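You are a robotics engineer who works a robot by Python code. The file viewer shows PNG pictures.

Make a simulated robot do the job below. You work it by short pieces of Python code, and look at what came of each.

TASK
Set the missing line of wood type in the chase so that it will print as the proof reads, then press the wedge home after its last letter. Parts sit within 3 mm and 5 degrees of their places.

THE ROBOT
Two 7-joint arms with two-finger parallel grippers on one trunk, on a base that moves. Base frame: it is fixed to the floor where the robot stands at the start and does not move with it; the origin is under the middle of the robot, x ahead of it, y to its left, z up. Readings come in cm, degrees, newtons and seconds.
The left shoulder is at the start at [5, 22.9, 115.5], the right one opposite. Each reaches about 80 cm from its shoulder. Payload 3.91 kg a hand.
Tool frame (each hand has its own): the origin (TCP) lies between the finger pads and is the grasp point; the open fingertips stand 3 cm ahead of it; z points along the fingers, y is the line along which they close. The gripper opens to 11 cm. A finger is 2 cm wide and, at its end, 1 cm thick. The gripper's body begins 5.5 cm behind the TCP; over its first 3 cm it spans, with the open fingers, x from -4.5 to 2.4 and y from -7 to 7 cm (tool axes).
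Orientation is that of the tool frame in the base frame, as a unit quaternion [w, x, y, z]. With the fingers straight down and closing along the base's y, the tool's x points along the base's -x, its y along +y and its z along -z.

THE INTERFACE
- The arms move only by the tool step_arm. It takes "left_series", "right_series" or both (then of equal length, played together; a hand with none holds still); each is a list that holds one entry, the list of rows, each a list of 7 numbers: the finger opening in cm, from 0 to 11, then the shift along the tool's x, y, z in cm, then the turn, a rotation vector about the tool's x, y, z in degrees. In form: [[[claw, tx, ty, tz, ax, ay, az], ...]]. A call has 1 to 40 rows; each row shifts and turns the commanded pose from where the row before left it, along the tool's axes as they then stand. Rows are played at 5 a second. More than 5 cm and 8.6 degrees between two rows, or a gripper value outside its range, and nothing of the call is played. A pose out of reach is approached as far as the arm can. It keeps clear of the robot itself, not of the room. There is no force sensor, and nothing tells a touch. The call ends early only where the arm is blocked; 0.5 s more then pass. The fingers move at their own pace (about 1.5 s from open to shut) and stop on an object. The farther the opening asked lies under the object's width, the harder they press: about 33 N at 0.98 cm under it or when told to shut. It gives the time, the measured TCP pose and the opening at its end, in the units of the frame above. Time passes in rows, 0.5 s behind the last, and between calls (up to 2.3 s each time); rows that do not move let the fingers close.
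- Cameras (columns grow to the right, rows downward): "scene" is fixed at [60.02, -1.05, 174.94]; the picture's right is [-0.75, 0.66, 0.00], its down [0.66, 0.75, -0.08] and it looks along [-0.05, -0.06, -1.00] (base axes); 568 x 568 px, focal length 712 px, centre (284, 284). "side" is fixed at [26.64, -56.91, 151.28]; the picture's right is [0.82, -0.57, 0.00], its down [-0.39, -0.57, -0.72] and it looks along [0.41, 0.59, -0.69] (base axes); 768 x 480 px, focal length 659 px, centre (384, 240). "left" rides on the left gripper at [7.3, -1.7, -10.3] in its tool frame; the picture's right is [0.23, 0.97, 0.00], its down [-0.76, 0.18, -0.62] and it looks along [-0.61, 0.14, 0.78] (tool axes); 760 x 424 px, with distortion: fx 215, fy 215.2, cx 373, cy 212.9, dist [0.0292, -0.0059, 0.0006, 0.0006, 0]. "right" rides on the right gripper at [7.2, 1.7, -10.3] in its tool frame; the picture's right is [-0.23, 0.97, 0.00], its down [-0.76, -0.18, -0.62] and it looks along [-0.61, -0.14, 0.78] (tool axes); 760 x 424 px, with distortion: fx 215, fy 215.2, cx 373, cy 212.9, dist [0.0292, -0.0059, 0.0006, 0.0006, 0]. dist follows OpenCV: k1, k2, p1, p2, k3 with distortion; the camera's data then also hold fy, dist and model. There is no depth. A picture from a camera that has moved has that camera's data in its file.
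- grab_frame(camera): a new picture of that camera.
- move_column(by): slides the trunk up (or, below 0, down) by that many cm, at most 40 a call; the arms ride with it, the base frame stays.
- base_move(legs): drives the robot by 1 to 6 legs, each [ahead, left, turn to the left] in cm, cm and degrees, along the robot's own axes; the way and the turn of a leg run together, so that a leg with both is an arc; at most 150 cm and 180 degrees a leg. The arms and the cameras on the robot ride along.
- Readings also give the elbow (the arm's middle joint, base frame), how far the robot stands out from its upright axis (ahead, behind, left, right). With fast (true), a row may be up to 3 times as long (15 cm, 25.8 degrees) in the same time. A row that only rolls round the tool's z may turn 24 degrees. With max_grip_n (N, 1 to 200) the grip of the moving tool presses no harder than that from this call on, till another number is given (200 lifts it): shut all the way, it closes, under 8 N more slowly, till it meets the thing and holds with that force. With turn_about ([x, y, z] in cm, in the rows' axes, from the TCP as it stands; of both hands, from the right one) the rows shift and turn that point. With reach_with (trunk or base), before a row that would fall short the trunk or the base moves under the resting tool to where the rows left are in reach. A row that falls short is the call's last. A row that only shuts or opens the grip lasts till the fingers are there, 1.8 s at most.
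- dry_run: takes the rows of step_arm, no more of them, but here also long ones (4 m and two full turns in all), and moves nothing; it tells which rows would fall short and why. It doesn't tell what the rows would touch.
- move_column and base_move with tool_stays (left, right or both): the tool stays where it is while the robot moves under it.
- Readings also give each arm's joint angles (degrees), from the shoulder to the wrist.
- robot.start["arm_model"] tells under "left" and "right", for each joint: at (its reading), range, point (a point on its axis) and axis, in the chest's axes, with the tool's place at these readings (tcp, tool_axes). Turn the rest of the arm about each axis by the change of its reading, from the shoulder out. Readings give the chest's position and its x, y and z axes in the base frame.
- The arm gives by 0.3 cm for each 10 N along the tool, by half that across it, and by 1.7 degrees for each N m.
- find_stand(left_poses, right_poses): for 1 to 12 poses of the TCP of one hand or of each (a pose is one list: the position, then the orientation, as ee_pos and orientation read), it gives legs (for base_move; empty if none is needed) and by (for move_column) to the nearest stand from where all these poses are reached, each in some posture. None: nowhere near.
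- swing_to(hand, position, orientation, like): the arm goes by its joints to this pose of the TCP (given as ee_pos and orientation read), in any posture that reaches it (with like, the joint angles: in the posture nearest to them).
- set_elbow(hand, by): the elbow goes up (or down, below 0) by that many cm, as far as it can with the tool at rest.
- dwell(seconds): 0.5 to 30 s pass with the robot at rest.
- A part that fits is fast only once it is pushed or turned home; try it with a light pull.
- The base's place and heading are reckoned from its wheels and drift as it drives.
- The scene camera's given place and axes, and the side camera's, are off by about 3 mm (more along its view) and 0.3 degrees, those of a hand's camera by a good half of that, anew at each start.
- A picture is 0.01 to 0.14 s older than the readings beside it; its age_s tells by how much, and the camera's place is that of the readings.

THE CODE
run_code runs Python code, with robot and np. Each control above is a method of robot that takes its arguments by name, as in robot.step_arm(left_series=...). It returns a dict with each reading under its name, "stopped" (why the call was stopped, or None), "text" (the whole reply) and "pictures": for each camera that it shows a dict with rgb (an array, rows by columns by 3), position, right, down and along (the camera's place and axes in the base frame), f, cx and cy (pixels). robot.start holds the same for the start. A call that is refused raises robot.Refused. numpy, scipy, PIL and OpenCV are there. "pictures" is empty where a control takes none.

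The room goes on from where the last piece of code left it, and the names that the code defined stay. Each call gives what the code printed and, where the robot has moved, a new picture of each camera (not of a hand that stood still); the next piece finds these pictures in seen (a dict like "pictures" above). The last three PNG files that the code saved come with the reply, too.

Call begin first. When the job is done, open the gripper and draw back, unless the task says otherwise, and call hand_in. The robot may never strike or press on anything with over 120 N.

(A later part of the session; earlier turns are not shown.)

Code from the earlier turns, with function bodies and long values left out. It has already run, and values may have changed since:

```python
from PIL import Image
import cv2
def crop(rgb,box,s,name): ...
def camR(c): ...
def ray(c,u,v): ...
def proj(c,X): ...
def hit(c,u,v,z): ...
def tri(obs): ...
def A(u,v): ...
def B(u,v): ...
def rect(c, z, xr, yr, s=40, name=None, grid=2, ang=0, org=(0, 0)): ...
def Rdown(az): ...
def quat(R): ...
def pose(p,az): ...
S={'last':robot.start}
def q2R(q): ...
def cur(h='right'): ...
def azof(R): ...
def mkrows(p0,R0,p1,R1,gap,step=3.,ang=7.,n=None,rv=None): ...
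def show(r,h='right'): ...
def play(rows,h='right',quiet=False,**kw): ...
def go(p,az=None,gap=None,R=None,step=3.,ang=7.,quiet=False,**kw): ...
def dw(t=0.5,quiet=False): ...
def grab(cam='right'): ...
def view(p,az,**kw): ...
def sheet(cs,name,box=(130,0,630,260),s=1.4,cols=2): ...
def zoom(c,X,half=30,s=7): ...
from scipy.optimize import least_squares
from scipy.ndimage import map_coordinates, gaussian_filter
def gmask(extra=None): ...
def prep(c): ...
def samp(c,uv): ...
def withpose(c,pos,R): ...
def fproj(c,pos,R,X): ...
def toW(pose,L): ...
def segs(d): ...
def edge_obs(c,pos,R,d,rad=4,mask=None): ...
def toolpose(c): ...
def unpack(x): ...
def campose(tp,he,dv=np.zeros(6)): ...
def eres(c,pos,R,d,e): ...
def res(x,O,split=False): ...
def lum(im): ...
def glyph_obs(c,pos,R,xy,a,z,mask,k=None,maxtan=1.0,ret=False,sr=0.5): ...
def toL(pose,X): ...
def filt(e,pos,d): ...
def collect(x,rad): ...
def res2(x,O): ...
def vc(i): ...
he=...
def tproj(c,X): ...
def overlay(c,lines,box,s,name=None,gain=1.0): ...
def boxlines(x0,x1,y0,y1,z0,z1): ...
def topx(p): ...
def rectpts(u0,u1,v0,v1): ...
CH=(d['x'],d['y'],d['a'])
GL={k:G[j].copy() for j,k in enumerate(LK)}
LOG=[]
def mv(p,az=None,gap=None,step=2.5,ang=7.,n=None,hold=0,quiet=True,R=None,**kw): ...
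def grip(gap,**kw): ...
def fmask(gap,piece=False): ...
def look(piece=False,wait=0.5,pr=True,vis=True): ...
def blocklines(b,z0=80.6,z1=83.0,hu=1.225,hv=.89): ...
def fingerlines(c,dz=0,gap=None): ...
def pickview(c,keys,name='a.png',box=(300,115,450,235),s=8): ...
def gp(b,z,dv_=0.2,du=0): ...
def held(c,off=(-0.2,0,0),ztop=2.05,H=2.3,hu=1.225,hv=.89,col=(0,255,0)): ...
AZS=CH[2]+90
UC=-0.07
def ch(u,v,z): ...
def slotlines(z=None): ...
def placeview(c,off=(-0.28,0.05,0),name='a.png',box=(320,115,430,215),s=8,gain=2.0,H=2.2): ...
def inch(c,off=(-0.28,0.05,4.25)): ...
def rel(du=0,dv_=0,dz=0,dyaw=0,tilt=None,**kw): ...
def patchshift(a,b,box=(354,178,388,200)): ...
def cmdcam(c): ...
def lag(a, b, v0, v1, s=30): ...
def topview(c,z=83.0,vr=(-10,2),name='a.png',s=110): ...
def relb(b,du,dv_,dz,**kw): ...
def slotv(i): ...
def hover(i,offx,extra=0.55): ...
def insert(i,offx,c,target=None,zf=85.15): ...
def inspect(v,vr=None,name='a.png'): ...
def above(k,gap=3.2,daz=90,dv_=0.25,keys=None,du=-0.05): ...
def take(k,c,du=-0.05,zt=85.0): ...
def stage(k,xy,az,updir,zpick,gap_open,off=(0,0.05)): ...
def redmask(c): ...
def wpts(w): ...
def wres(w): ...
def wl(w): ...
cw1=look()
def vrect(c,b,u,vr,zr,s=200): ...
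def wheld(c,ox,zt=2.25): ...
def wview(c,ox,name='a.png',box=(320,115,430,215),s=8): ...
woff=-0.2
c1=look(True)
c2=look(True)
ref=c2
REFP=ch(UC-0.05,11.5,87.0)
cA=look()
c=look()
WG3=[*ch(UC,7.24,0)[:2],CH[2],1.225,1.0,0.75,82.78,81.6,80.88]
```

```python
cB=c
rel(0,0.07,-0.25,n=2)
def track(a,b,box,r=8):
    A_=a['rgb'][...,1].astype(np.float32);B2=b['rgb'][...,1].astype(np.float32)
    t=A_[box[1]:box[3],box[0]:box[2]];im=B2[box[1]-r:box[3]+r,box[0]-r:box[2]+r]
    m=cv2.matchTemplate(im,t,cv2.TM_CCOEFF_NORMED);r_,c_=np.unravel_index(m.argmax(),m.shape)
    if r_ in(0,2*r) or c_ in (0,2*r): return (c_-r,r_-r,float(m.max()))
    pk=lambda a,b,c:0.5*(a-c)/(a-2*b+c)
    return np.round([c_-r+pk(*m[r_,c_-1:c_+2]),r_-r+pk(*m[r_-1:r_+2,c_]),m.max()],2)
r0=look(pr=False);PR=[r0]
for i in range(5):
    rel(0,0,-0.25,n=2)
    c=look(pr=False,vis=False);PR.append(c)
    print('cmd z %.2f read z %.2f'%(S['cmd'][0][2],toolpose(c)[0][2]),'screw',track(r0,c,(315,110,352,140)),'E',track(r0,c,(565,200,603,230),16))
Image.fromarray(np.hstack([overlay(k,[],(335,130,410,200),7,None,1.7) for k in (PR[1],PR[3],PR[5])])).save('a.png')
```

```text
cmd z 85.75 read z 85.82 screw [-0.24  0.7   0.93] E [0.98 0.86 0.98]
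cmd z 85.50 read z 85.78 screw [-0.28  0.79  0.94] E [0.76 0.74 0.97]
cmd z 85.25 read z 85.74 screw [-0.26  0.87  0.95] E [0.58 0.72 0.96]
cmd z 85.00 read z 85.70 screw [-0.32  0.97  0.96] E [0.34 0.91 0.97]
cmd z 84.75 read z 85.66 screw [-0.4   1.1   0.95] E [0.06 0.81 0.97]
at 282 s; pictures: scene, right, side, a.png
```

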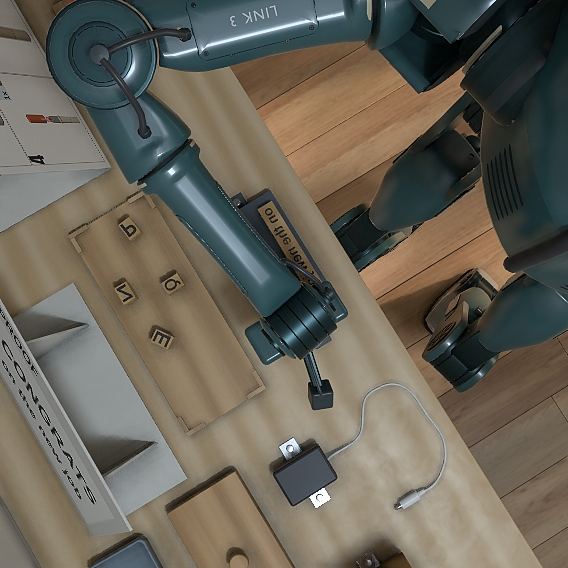

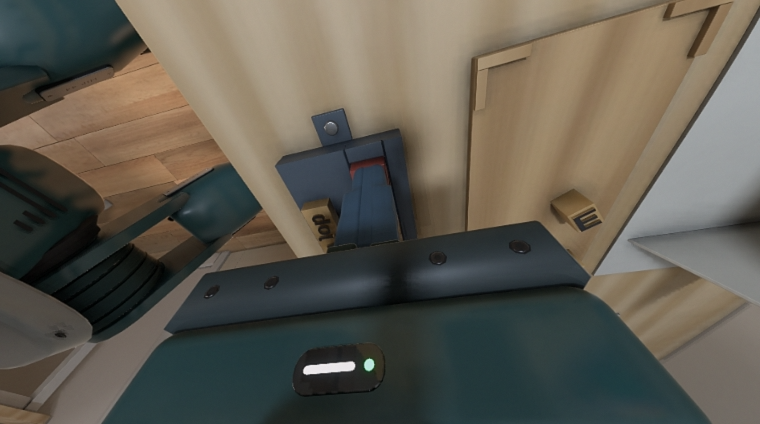

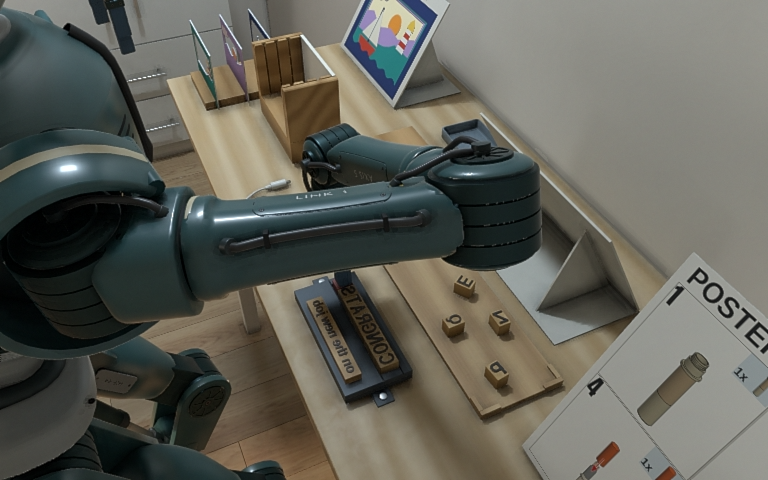

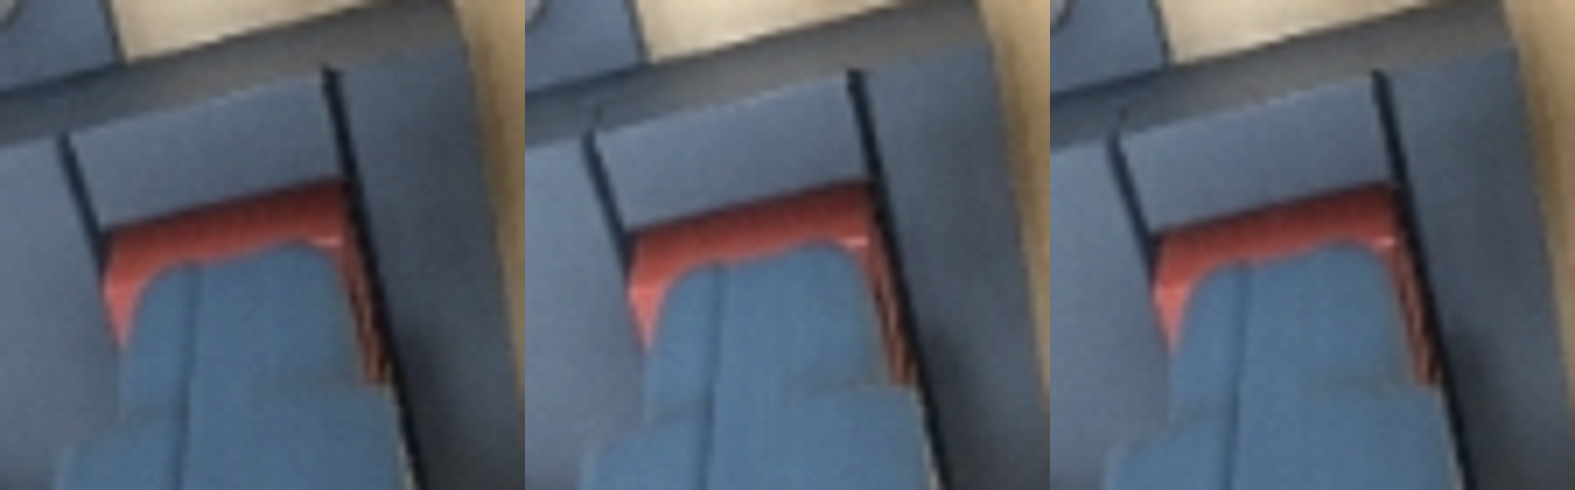

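```python
mv(ch(UC-.03,7.45,86.25),step=0.3,hold=1)
cC=look()
print('screw',track(cB,cC,(315,108,352,138)),'wedge edge',track(cB,cC,(348,155,388,166),4))
grip(3.2,max_grip_n=4)
cD=look(True)
mv(ch(UC-.03,7.55,85.15),step=0.3,hold=1)
grip(0,max_grip_n=4); dw(1.0)
p0=look(True)
rel(0,0,0.25,n=3);p1=look(True)
rel(0,0,0.25,n=3);p2=look(True)
for k in(p1,p2): print('screw',track(p0,k,(315,112,352,145)),'wedge',track(p0,k,(353,168,384,186),5))
Image.fromarray(np.hstack([overlay(k,[],(335,135,410,215),7,None,1.7) for k in (p0,p1,p2)])).save('a.png')
```

```text
look tcp [57.89 -1.35 86.26] vs cmd [ 0.07 -0.14  0.01] [ 0.03  0.09 -0.17] | readings vs cmd [ 0.09 -0.2   0.01] | n 2 0 rms 0.22 gap 0.0
screw [-0.93  0.81  0.98] wedge edge [-1.02  0.46  0.93]
gap 3.19
look tcp [57.88 -1.35 86.27] vs cmd [ 0.07 -0.14  0.02] [ 0.03  0.09 -0.17] | readings vs cmd [ 0.1  -0.21  0.03] | n 0 0 rms 0.00 gap 3.19
gap 2.38
t 289.2 pos [57.71, -1.29, 85.04] az 80.02 zaxis [-0.006, 0.0, -1.0] gap 2.38 J [95.0, 30.0, -118.0, 119.0, -98.7, 65.7, 10.0] elb [56.27, -28.3, 116.67]  
look tcp [57.82 -1.18 85.1 ] vs cmd [-0.01 -0.06 -0.05] [-0.03  0.18 -0.21] | readings vs cmd [-0.02 -0.09 -0.08] | n 0 0 rms 0.00 gap 2.38
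look tcp [57.86 -1.14 85.4 ] vs cmd [ 0.03 -0.03  0.  ] [ 0.    0.11 -0.19] | readings vs cmd [ 0.04 -0.04  0.  ] | n 0 0 rms 0.00 gap 2.38
look tcp [57.83 -1.15 85.64] vs cmd [ 0.   -0.04 -0.01] [-0.01  0.14 -0.2 ] | readings vs cmd [ 0.   -0.06 -0.02] | n 0 0 rms 0.00 gap 2.38
screw [-0.06 -0.55  0.95] wedge [ 0.1  -0.18  0.98]
screw [ 0.58 -1.41  0.92] wedge [ 0.01 -0.32  0.94]
at 293 s; pictures: scene, right, side, a.png
```

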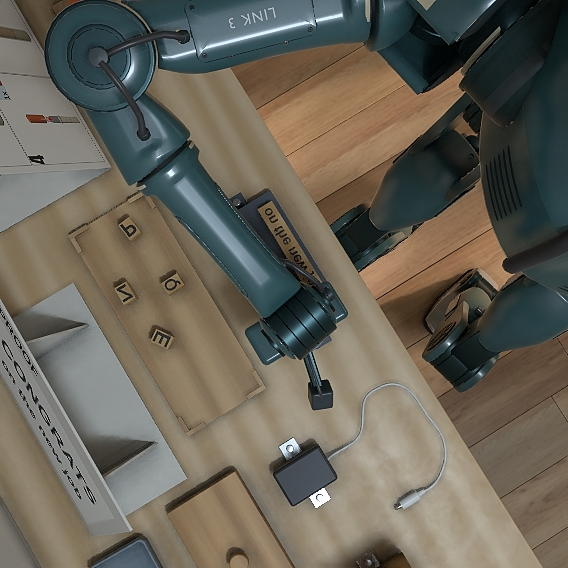

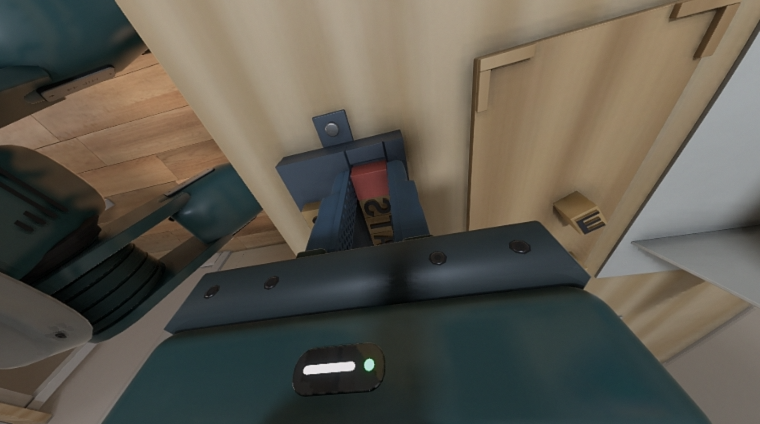

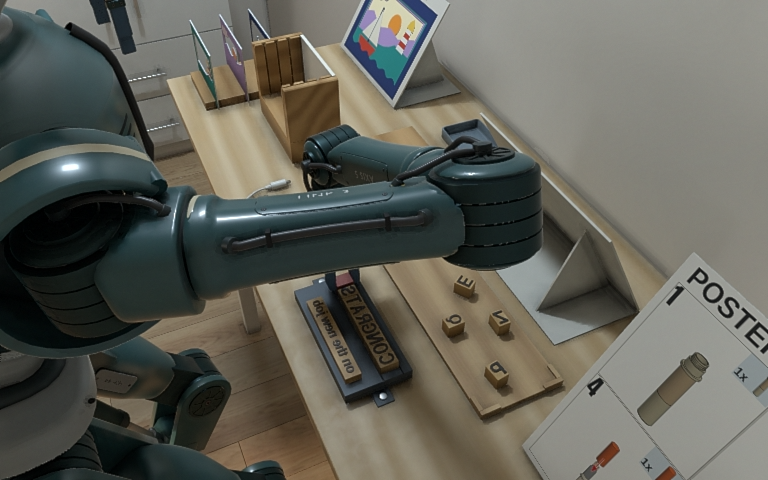

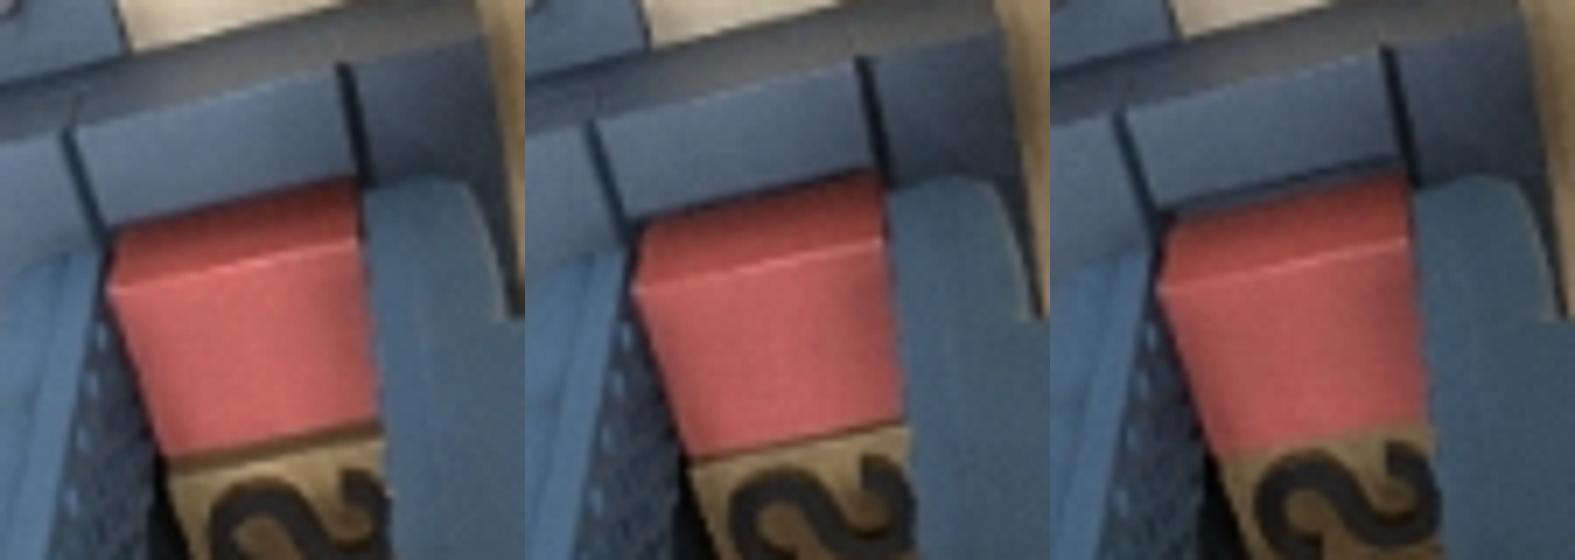

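```python
def vprof(c,pose,u,vs,zr=(79.3,83.3),n=161):
    zs=np.linspace(zr[1],zr[0],n);Z,Vv=np.meshgrid(zs,vs,indexing='ij')
    uv=proj(c,toW(pose,np.stack([np.full_like(Z,u),Vv,Z],-1)))
    return zs,np.stack([map_coordinates(c['rgb'][...,k].astype(float),[uv[...,1],uv[...,0]],order=3).mean(1) for k in range(3)],-1)
def vimg(c,pose,u,vr,zr=(79.4,83.4),s=110,g=1.8):
    im=vrect(c,pose,u,vr,zr,s); return im
CHL=(CH[0],CH[1],CH[2]+90)  # u' = v of the chase
ims=[vimg(p2,CHL,9.5,(-3,1.5)),vimg(cA,CHL,9.5,(2,6.5)),vimg(LOG[0],CH,2.6,(-9.9,-5.4)),
     vimg(vc(6),CHL,8.3,(-2.25,2.25)),vimg(vc(12),CH,-1.37,(2.5,7)),vimg(vc(1),CHL,-8.3,(-2.25,2.25))]
Image.fromarray(np.vstack([np.hstack(ims[:3]),np.hstack(ims[3:])])).save('a.png')
# tray edge
for c in (cw1,p2,vc(6)):
    pass
ims=[rect(c,80.7,(5.5,8.5),(-2,6),110,None,0.5,CH[2],CH[:2]) for c in (vc(6),vc(5),vc(11),vc(9))]
Image.fromarray(np.vstack([np.hstack(ims[:2]),np.hstack(ims[2:])])).save('b.png')
for c in (vc(6),vc(5),vc(11),vc(9)): print(toL(CH,c['position']))
```

```text
[ -2.99  -3.75 100.16]
[ -2.98   2.09 100.45]
[ 12.21   3.65 101.34]
[16.03 -0.96 98.93]
at 293 s; pictures: a.png, b.png
```

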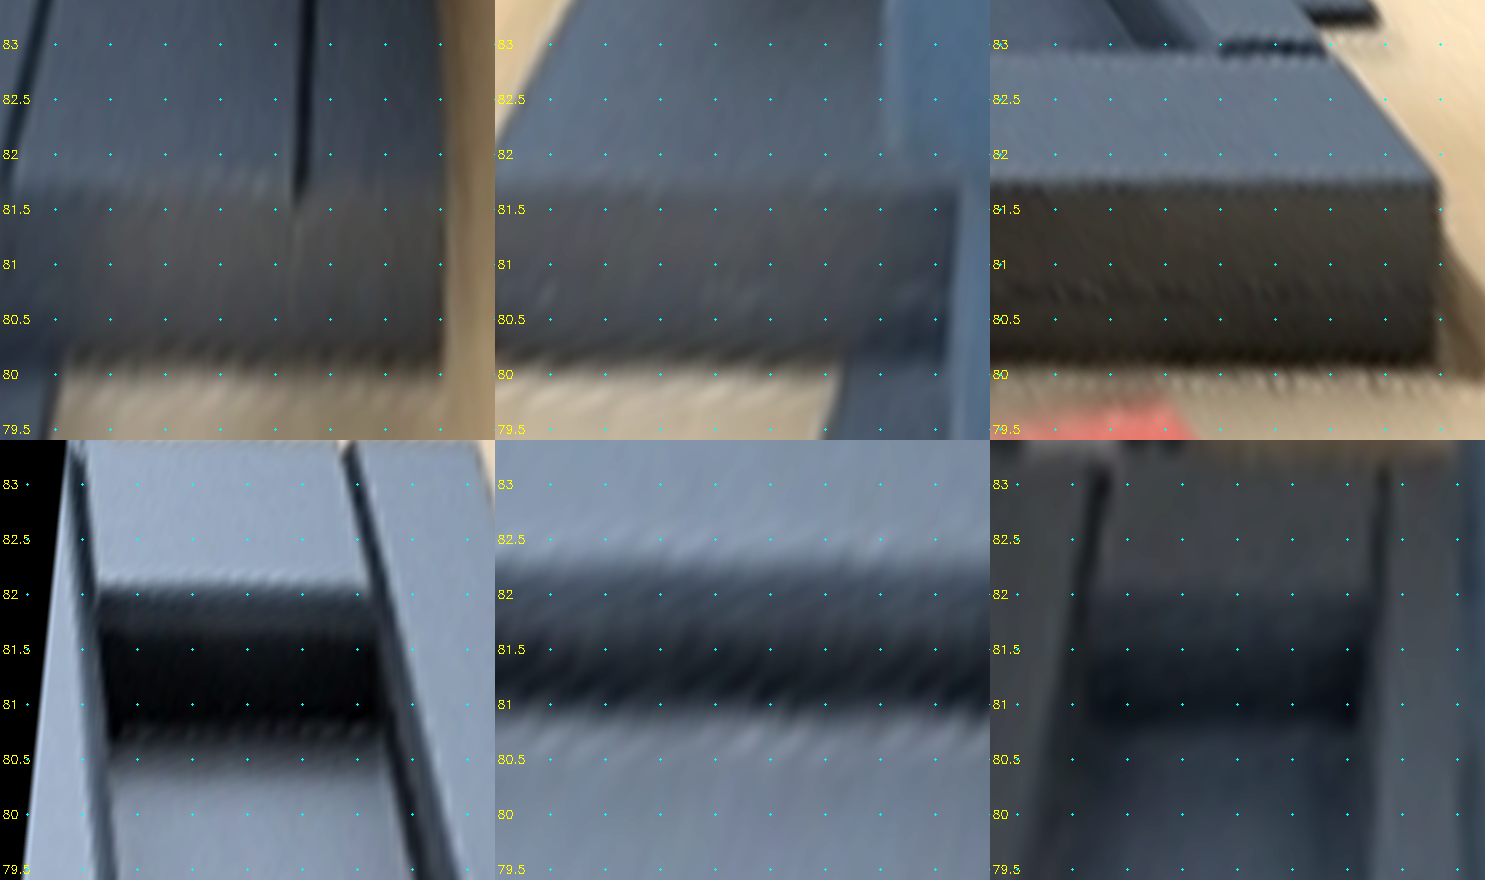

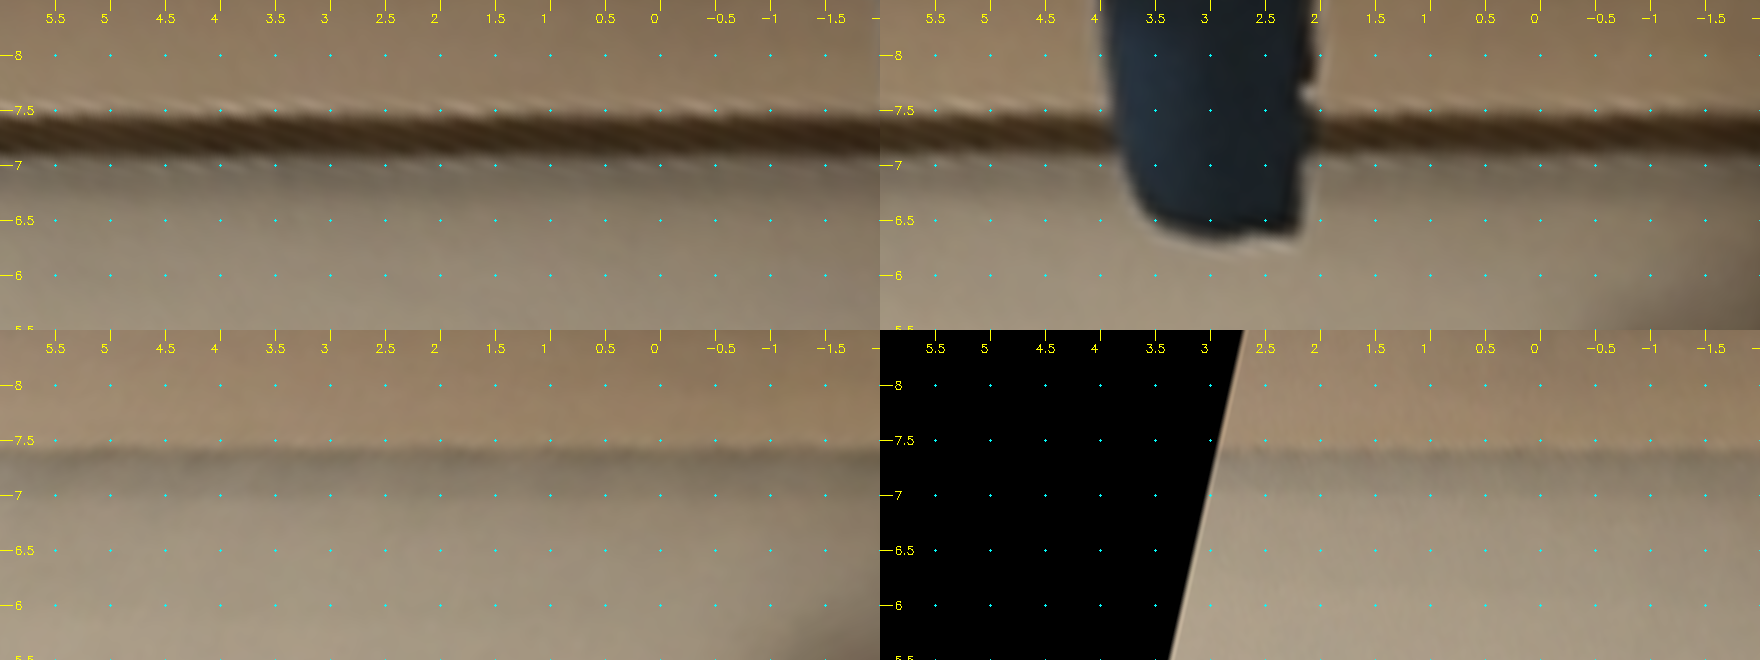

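```python
def feats(c):
    # static corners with known heights
    pts=[ch(-2.05,10.45,80.75),ch(2.6,9.5,81.75),ch(-6.69,9.5,81.75),ch(-1.05,11.5,80.35),ch(-3.05,11.5,80.35),np.array([*GL['E'],83.0]),hit(c,483,62,81.2),hit(c,484,108,81.2),hit(c,530,48,81.2),hit(c,712,50,81.2),hit(c,638,241,80.2),ch(-5.0,5.2,83.0)]
    return np.array(pts)
def relpose(a,b,X):
    # motion of the tool between two looks, from patches round the points X
    U0=proj(a,X);U=[];keep=[]
    for i,(u,v) in enumerate(U0):
        u_,v_=int(round(u)),int(round(v))
        if not(20<u_<740 and 20<v_<400): continue
        t=track(a,b,(u_-7,v_-7,u_+8,v_+8),9)
        if t[2]>0.85 and max(abs(t[0]),abs(t[1]))<9: U.append(U0[i]+np.array(t[:2]));keep.append(i)
    U=np.array(U);Xk=X[keep]
    def f(v):
        pos,R=campose((a['tp'],a['tR']),he,v); return np.r_[(fproj(a,pos,R,Xk)-U).ravel()/0.15,v[3:]/0.2]
    so=least_squares(f,np.zeros(6),loss='soft_l1'); return toL((0,0,CH[2]),so.x[:3]),len(keep)
X=feats(p2);z0=S['cmd'][0][2]
print('earlier pull: p0',relpose(p2,p0,X),'p1',relpose(p2,p1,X))
seq=[]
for i in range(7):
    rel(0,0,-0.1,n=1)
    c=look(True,pr=False,vis=False);seq.append(c)
    m,n=relpose(p2,c,X);print('cmd %.2f true %.3f'%(S['cmd'][0][2]-z0,m[2]),m[:2],n,'wedge',track(p2,c,(353,170,384,186),4))
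```

```text
earlier pull: p0 (array([-0.02, -0.02, -0.51]), 11) p1 (array([ 0.01, -0.01, -0.26]), 12)
cmd -0.10 true -0.100 [ 0.01 -0.  ] 12 wedge [0.23 0.07 0.97]
cmd -0.20 true -0.219 [0. 0.] 12 wedge [0.24 0.09 0.97]
cmd -0.30 true -0.315 [0.01 0.  ] 12 wedge [0.29 0.14 0.95]
cmd -0.40 true -0.420 [0.02 0.01] 11 wedge [0.34 0.19 0.94]
cmd -0.50 true -0.521 [ 0.   -0.02] 11 wedge [0.5  0.25 0.91]
cmd -0.60 true -0.535 [ 0.01 -0.01] 11 wedge [0.48 0.23 0.92]
cmd -0.70 true -0.534 [ 0.01 -0.01] 11 wedge [0.49 0.25 0.91]
at 299 s; pictures: scene, right, side
```

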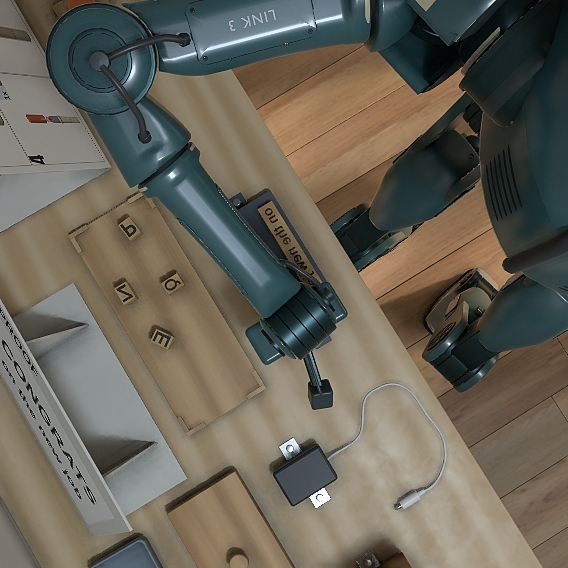

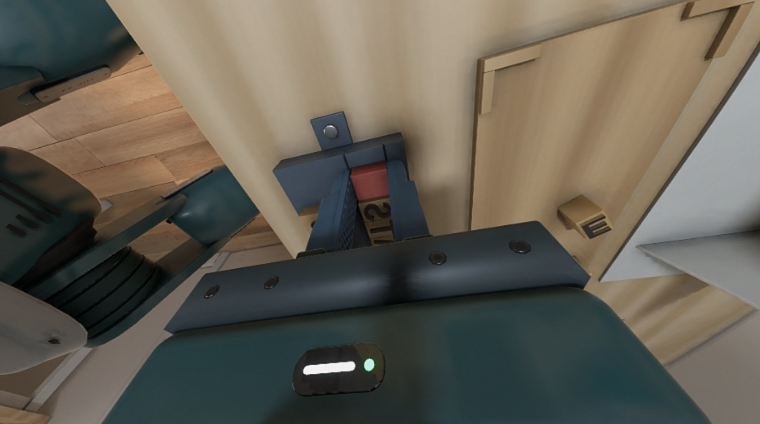

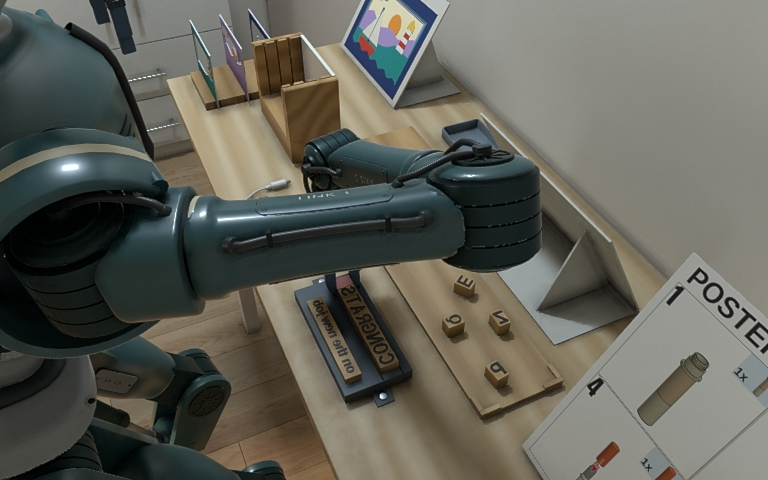

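```python
def probe(zs):
    for z in zs:
        rel(0,0,z0+z-S['cmd'][0][2],n=1)
        c=look(True,pr=False,vis=False);seq.append(c)
        m,n=relpose(p2,c,X);print('cmd %.2f true %.3f'%(z,m[2]),m[:2],n,'wedge',track(seq[4],c,(353,170,384,186),4),c['gap'])
grip(0,max_grip_n=30)
probe([-0.9,-1.1,-0.8,-0.55,-0.48,-0.44,-0.40])
```

```text
gap 2.33
cmd -0.90 true -0.532 [-0.05 -0.03] 11 wedge [ 0.15 -0.08  0.98] 2.33
cmd -1.10 true -0.532 [-0.05 -0.03] 11 wedge [ 0.15 -0.08  0.98] 2.33
cmd -0.80 true -0.531 [-0.05 -0.03] 11 wedge [ 0.15 -0.09  0.98] 2.33
cmd -0.55 true -0.523 [-0.03 -0.02] 11 wedge [ 0.15 -0.09  0.98] 2.33
cmd -0.48 true -0.523 [-0.03 -0.02] 11 wedge [ 0.17 -0.08  0.98] 2.33
cmd -0.44 true -0.525 [-0.03 -0.02] 11 wedge [ 0.13 -0.09  0.98] 2.33
cmd -0.40 true -0.524 [-0.03 -0.02] 11 wedge [ 0.14 -0.1   0.98] 2.33
at 306 s; pictures: scene, side
```

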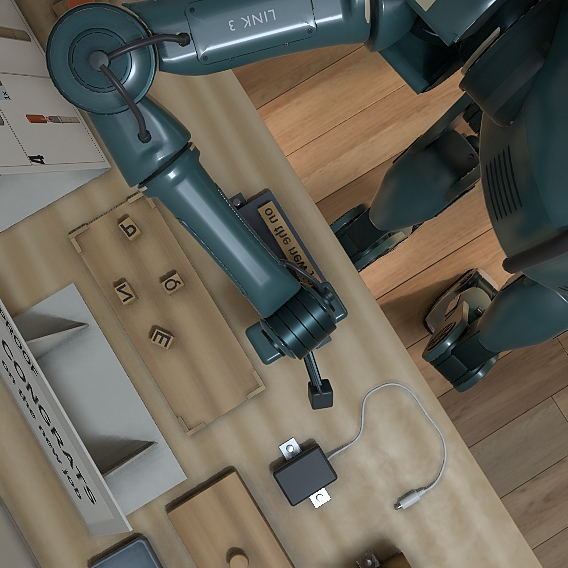

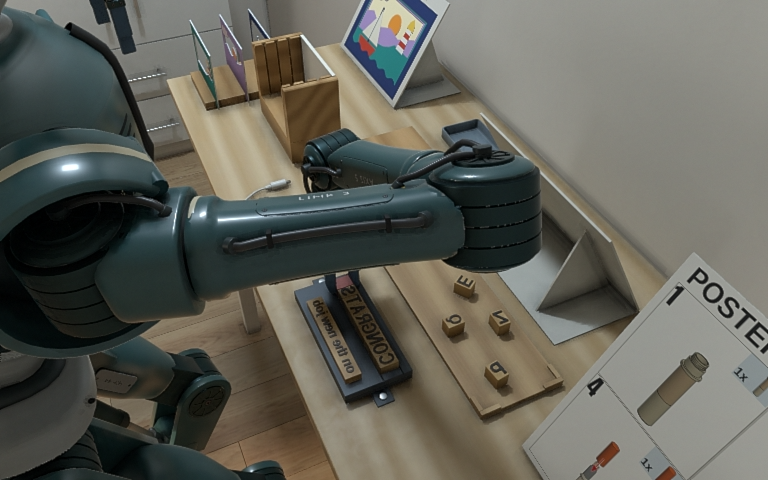

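```python
grip(3.1)
c=look(True,pr=False,vis=False);seq.append(c)
m,n=relpose(p2,c,X);print('cmd -0.40 true %.3f'%m[2],m[:2],n)
Image.fromarray(np.hstack([overlay(k,[],(335,135,410,215),7,None,1.7) for k in (seq[-2],seq[-1])])).save('a.png')
```

```text
gap 3.12
cmd -0.40 true -0.415 [0.1  0.01] 11
at 307 s; pictures: scene, right, side, a.png
```

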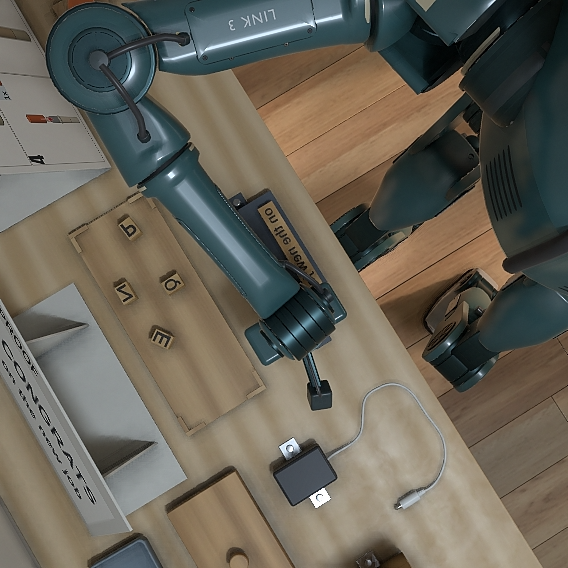

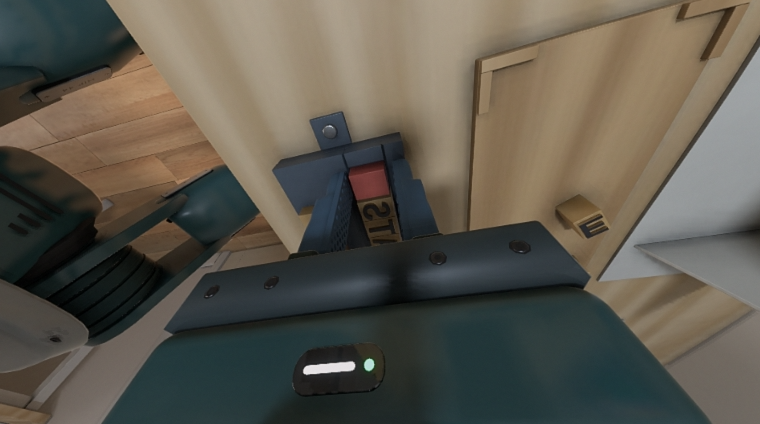

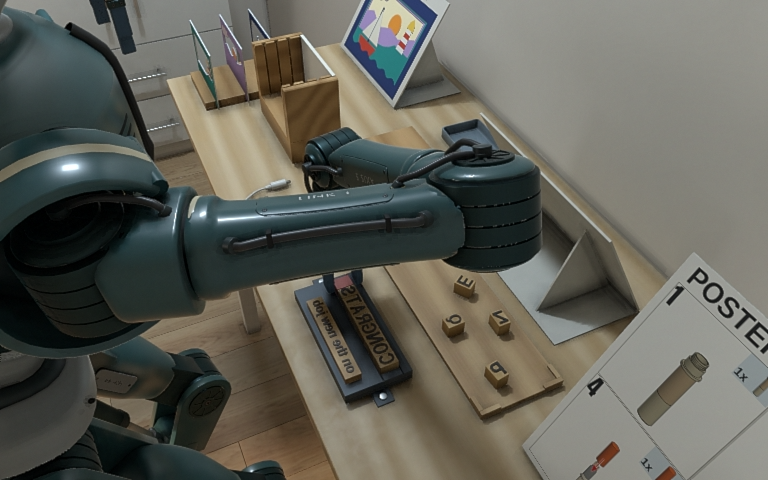

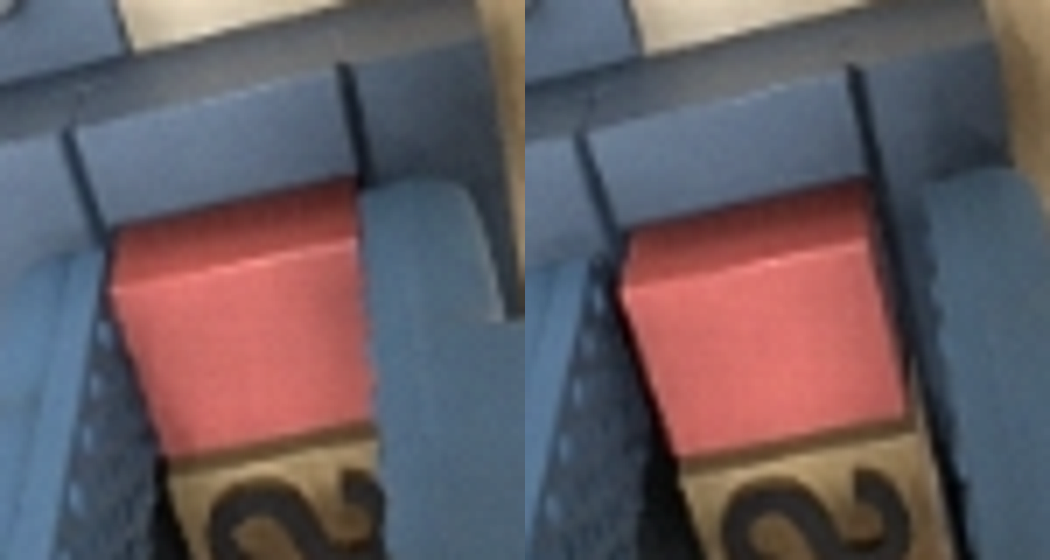

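```python
rel(-0.11,0,-0.1,n=2)
def where(tag):
    c=look(True,pr=False,vis=False);seq.append(c)
    m,n=relpose(p2,c,X);print(tag,'cmd %.2f true %.3f'%(S['cmd'][0][2]-z0,m[2]),np.round(m[:2],3).tolist(),n,c['gap']);return m
where('open')
grip(0,max_grip_n=4);dw(1,True)
where('gripped')
for i in range(3):
    rel(0,0,0.035,n=1);where('pull')
grip(3.1);where('released')
```

```text
open cmd -0.50 true -0.412 [-0.03, -0.029] 10 3.12
gap 2.41
gripped cmd -0.50 true -0.506 [-0.025, -0.029] 11 2.42
pull cmd -0.47 true -0.483 [-0.029, -0.038] 11 2.42
pull cmd -0.43 true -0.487 [-0.047, -0.048] 11 2.42
pull cmd -0.40 true -0.487 [-0.049, -0.05] 11 2.42
gap 3.15
released cmd -0.40 true -0.388 [-0.056, 0.051] 10 3.15
at 316 s; pictures: scene, side
```

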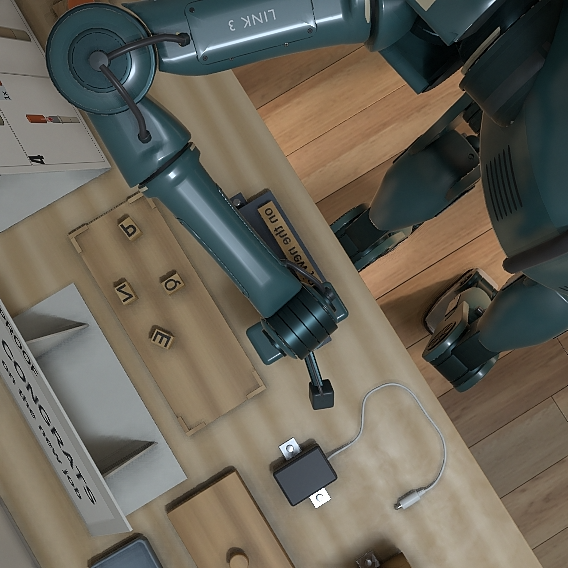

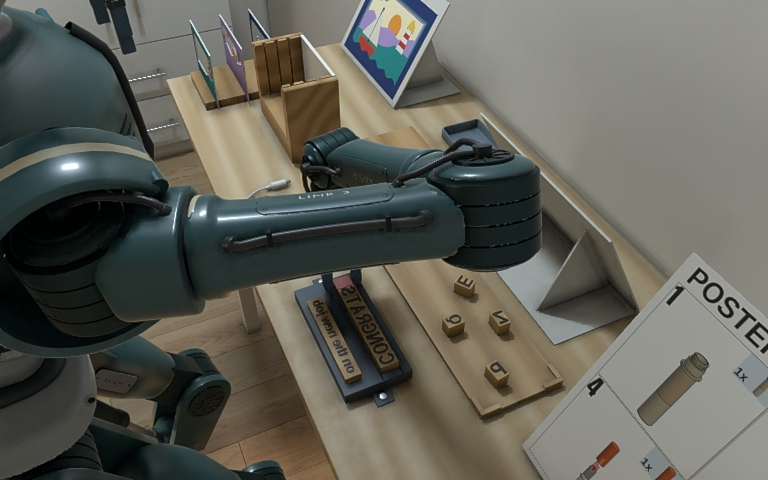

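```python
rel(0.02,-0.03,-0.1,n=2)
where('open')
grip(0,max_grip_n=1);dw(2,True)
where('gripped');g0=seq[-1]
for i in range(4):
    rel(0,0,0.15,n=3);where('pull');print('   wedge in picture',track(g0,seq[-1],(355,170,384,184),5))
Image.fromarray(np.hstack([overlay(k,[],(335,135,410,215),7,None,1.7) for k in (g0,seq[-3],seq[-1])])).save('a.png')
```

```text
open cmd -0.50 true -0.491 [-0.053, 0.051] 10 3.15
gap 2.39
gripped cmd -0.50 true -0.487 [-0.039, 0.058] 11 2.39
pull cmd -0.34 true -0.485 [-0.034, 0.058] 11 2.39
   wedge in picture [-0.08 -0.08  0.99]
pull cmd -0.19 true -0.224 [-0.071, -0.007] 12 2.4
   wedge in picture [-0.07 -1.07  0.97]
pull cmd -0.04 true -0.023 [-0.07, 0.002] 12 2.4
   wedge in picture [-0.22 -1.11  0.96]
pull cmd 0.11 true 0.055 [-0.074, 0.003] 12 2.4
   wedge in picture [-0.57 -1.04  0.94]
at 327 s; pictures: scene, right, side, a.png
```

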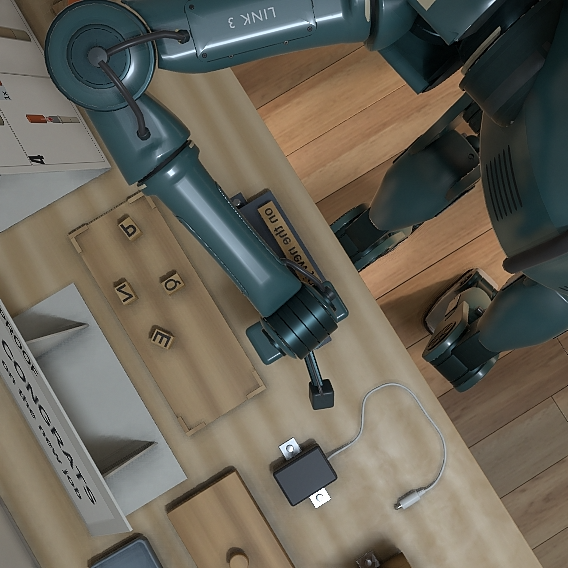

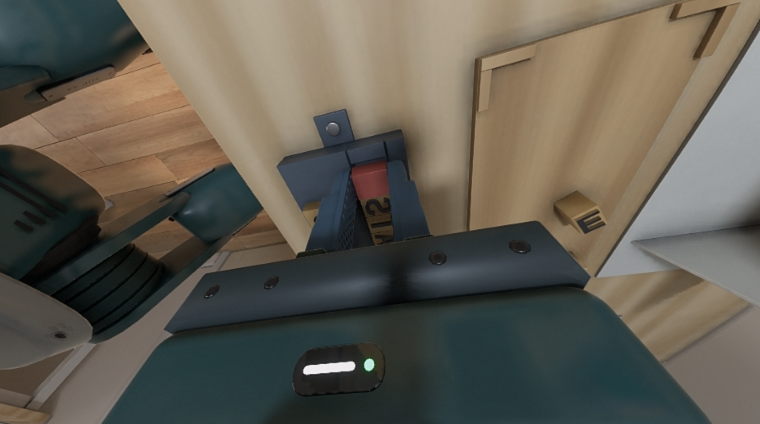

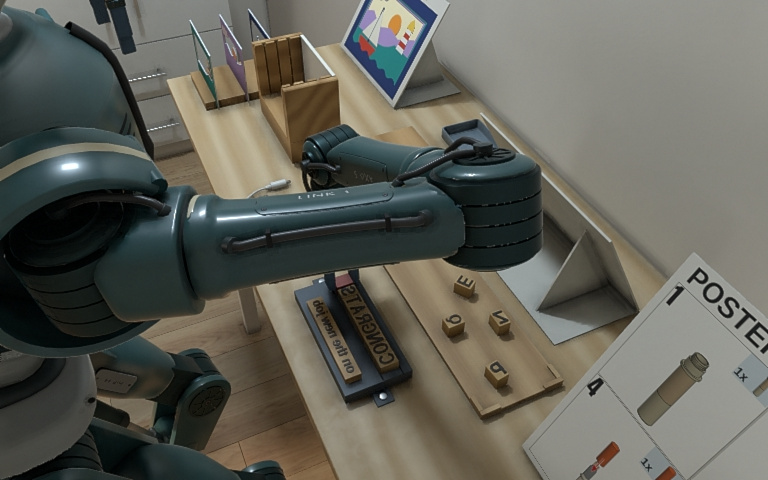

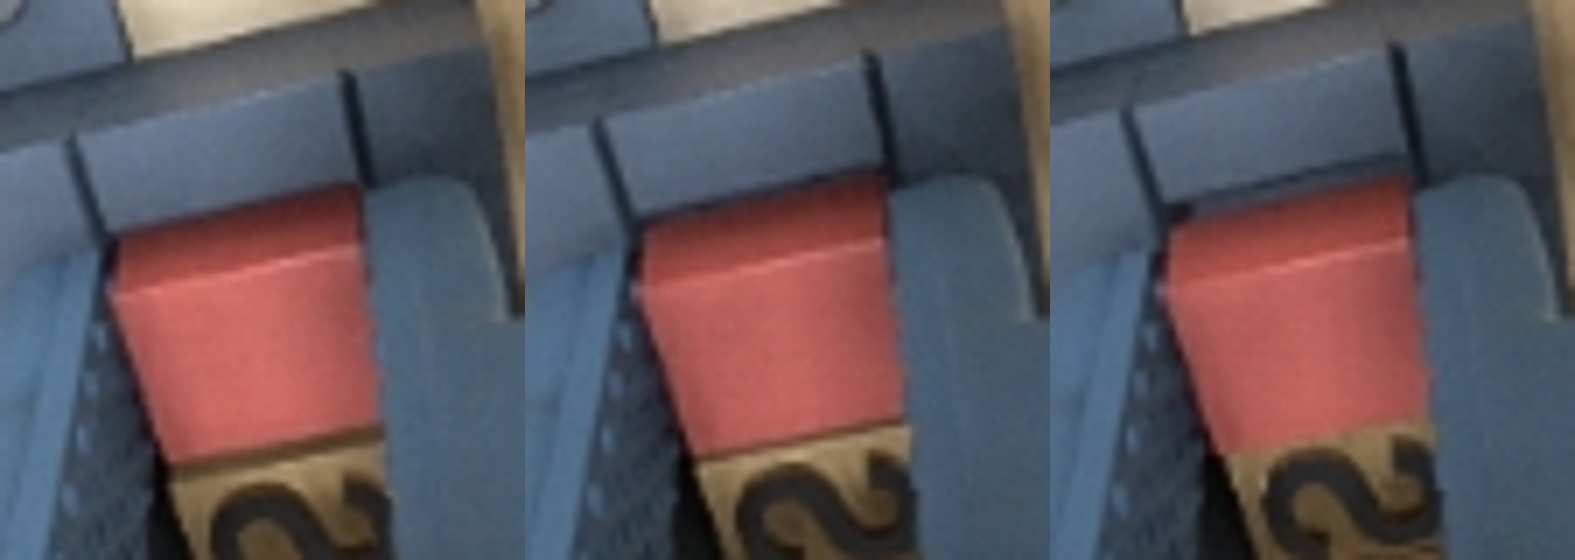

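```python
grip(0,max_grip_n=20)
where('free start')
for dz in(-0.3,0.12,-0.25,0.12):
    rel(0,0,dz,n=3);where('free %+.2f'%dz)
rel(0,0,z0-0.62-S['cmd'][0][2],n=4);where('on floor')
rel(0,0,-0.55,n=4);where('pushed')
rel(0,0,0.55,n=4);where('eased')
```

```text
gap 2.35
free start cmd 0.11 true 0.052 [-0.074, 0.004] 12 2.34
free -0.30 cmd -0.19 true -0.179 [-0.054, 0.008] 12 2.34
free +0.12 cmd -0.07 true -0.091 [-0.058, 0.005] 12 2.34
free -0.25 cmd -0.32 true -0.339 [-0.054, -0.016] 12 2.34
free +0.12 cmd -0.20 true -0.221 [-0.043, 0.003] 12 2.34
on floor cmd -0.62 true -0.425 [-0.043, -0.001] 11 2.34
pushed cmd -1.17 true -0.434 [-0.031, 0.062] 12 2.34
eased cmd -0.62 true -0.418 [-0.015, 0.057] 12 2.34
at 337 s; pictures: scene, right, side
```

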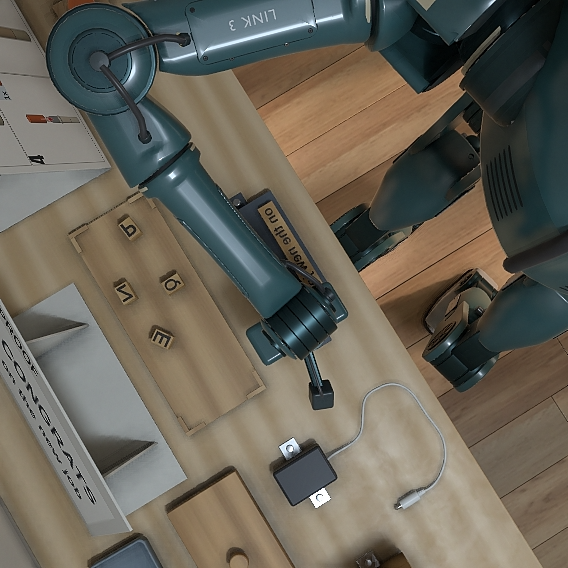

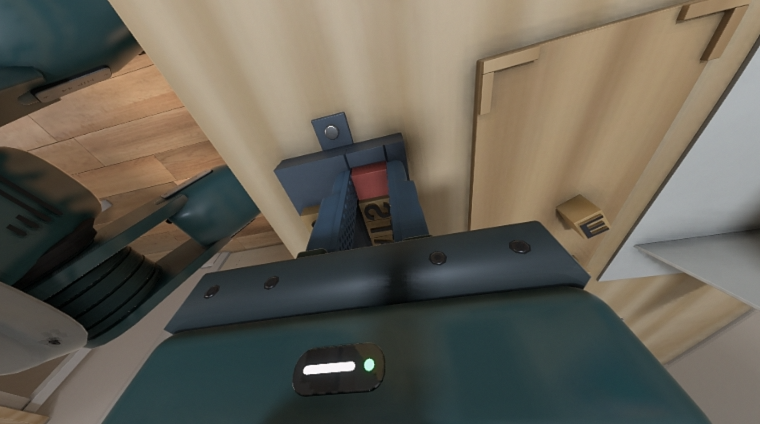

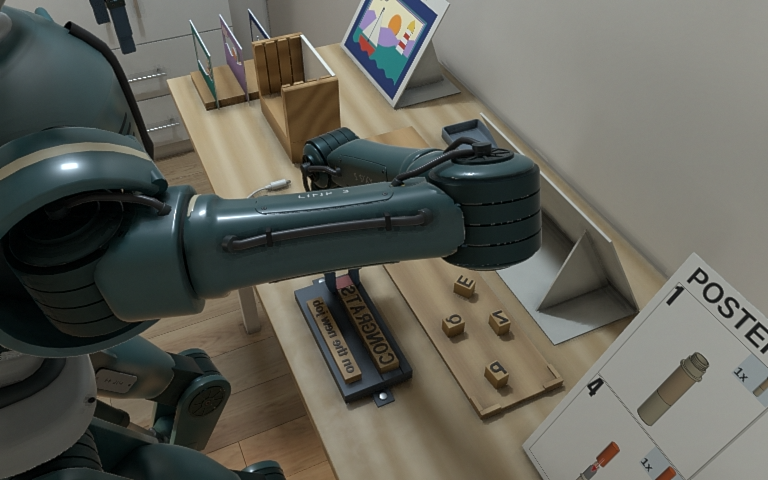

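```python
rel(0,0,z0-0.325-S['cmd'][0][2],n=5);where('3 N pull')
rel(0,0,z0-0.50-S['cmd'][0][2],n=2);where('neutral')
grip(3.15);where('released')
rel(dz=1.5,step=0.4)
grip(0,max_grip_n=30)
mv(ch(UC-.08,7.55,86.25),step=0.4,hold=1)
cE=look()
mv(ch(UC-.08,7.55,84.85),step=0.2,hold=3)
cF=look(vis=False)
mv(ch(UC-.08,7.55,86.25),step=0.25,hold=1)
cG2=look()
print('screw',track(cE,cG2,(315,108,352,138)),'wedge edge',track(cE,cG2,(348,155,388,166),4))
print('vs first press: screw',track(cC,cG2,(315,108,352,138)),'wedge edge',track(cC,cG2,(348,155,388,166),4))
Image.fromarray(np.hstack([overlay(k,[],(335,130,410,200),7,None,1.7) for k in (cE,cF,cG2)])).save('a.png')
```

```text
3 N pull cmd -0.33 true -0.285 [-0.051, 0.003] 12 2.34
neutral cmd -0.50 true -0.415 [-0.024, 0.017] 11 2.34
gap 3.17
released cmd -0.50 true -0.508 [-0.034, 0.023] 10 3.17
gap 0.0
look tcp [57.81 -1.14 86.27] vs cmd [ 0.03 -0.04  0.02] [-0.02  0.02 -0.17] | readings vs cmd [ 0.08 -0.06  0.03] | n 5 0 rms 0.27 gap 0.0
look tcp [57.76 -1.12 85.49] vs cmd [-0.02 -0.02  0.64] [-0.07 -0.01 -0.15] | readings vs cmd [-0.03 -0.03  0.96] | n 0 0 rms 0.00 gap 0.0
look tcp [57.84 -1.13 86.16] vs cmd [ 0.06 -0.02 -0.09] [ 0.    0.02 -0.17] | readings vs cmd [ 0.02 -0.02 -0.14] | n 4 0 rms 0.20 gap 0.0
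screw [-0.27  0.77  0.96] wedge edge [-0.47  0.49  0.93]
vs first press: screw [1.7  2.19 0.96] wedge edge [1.73 2.13 0.92]
at 350 s; pictures: scene, right, side, a.png
```

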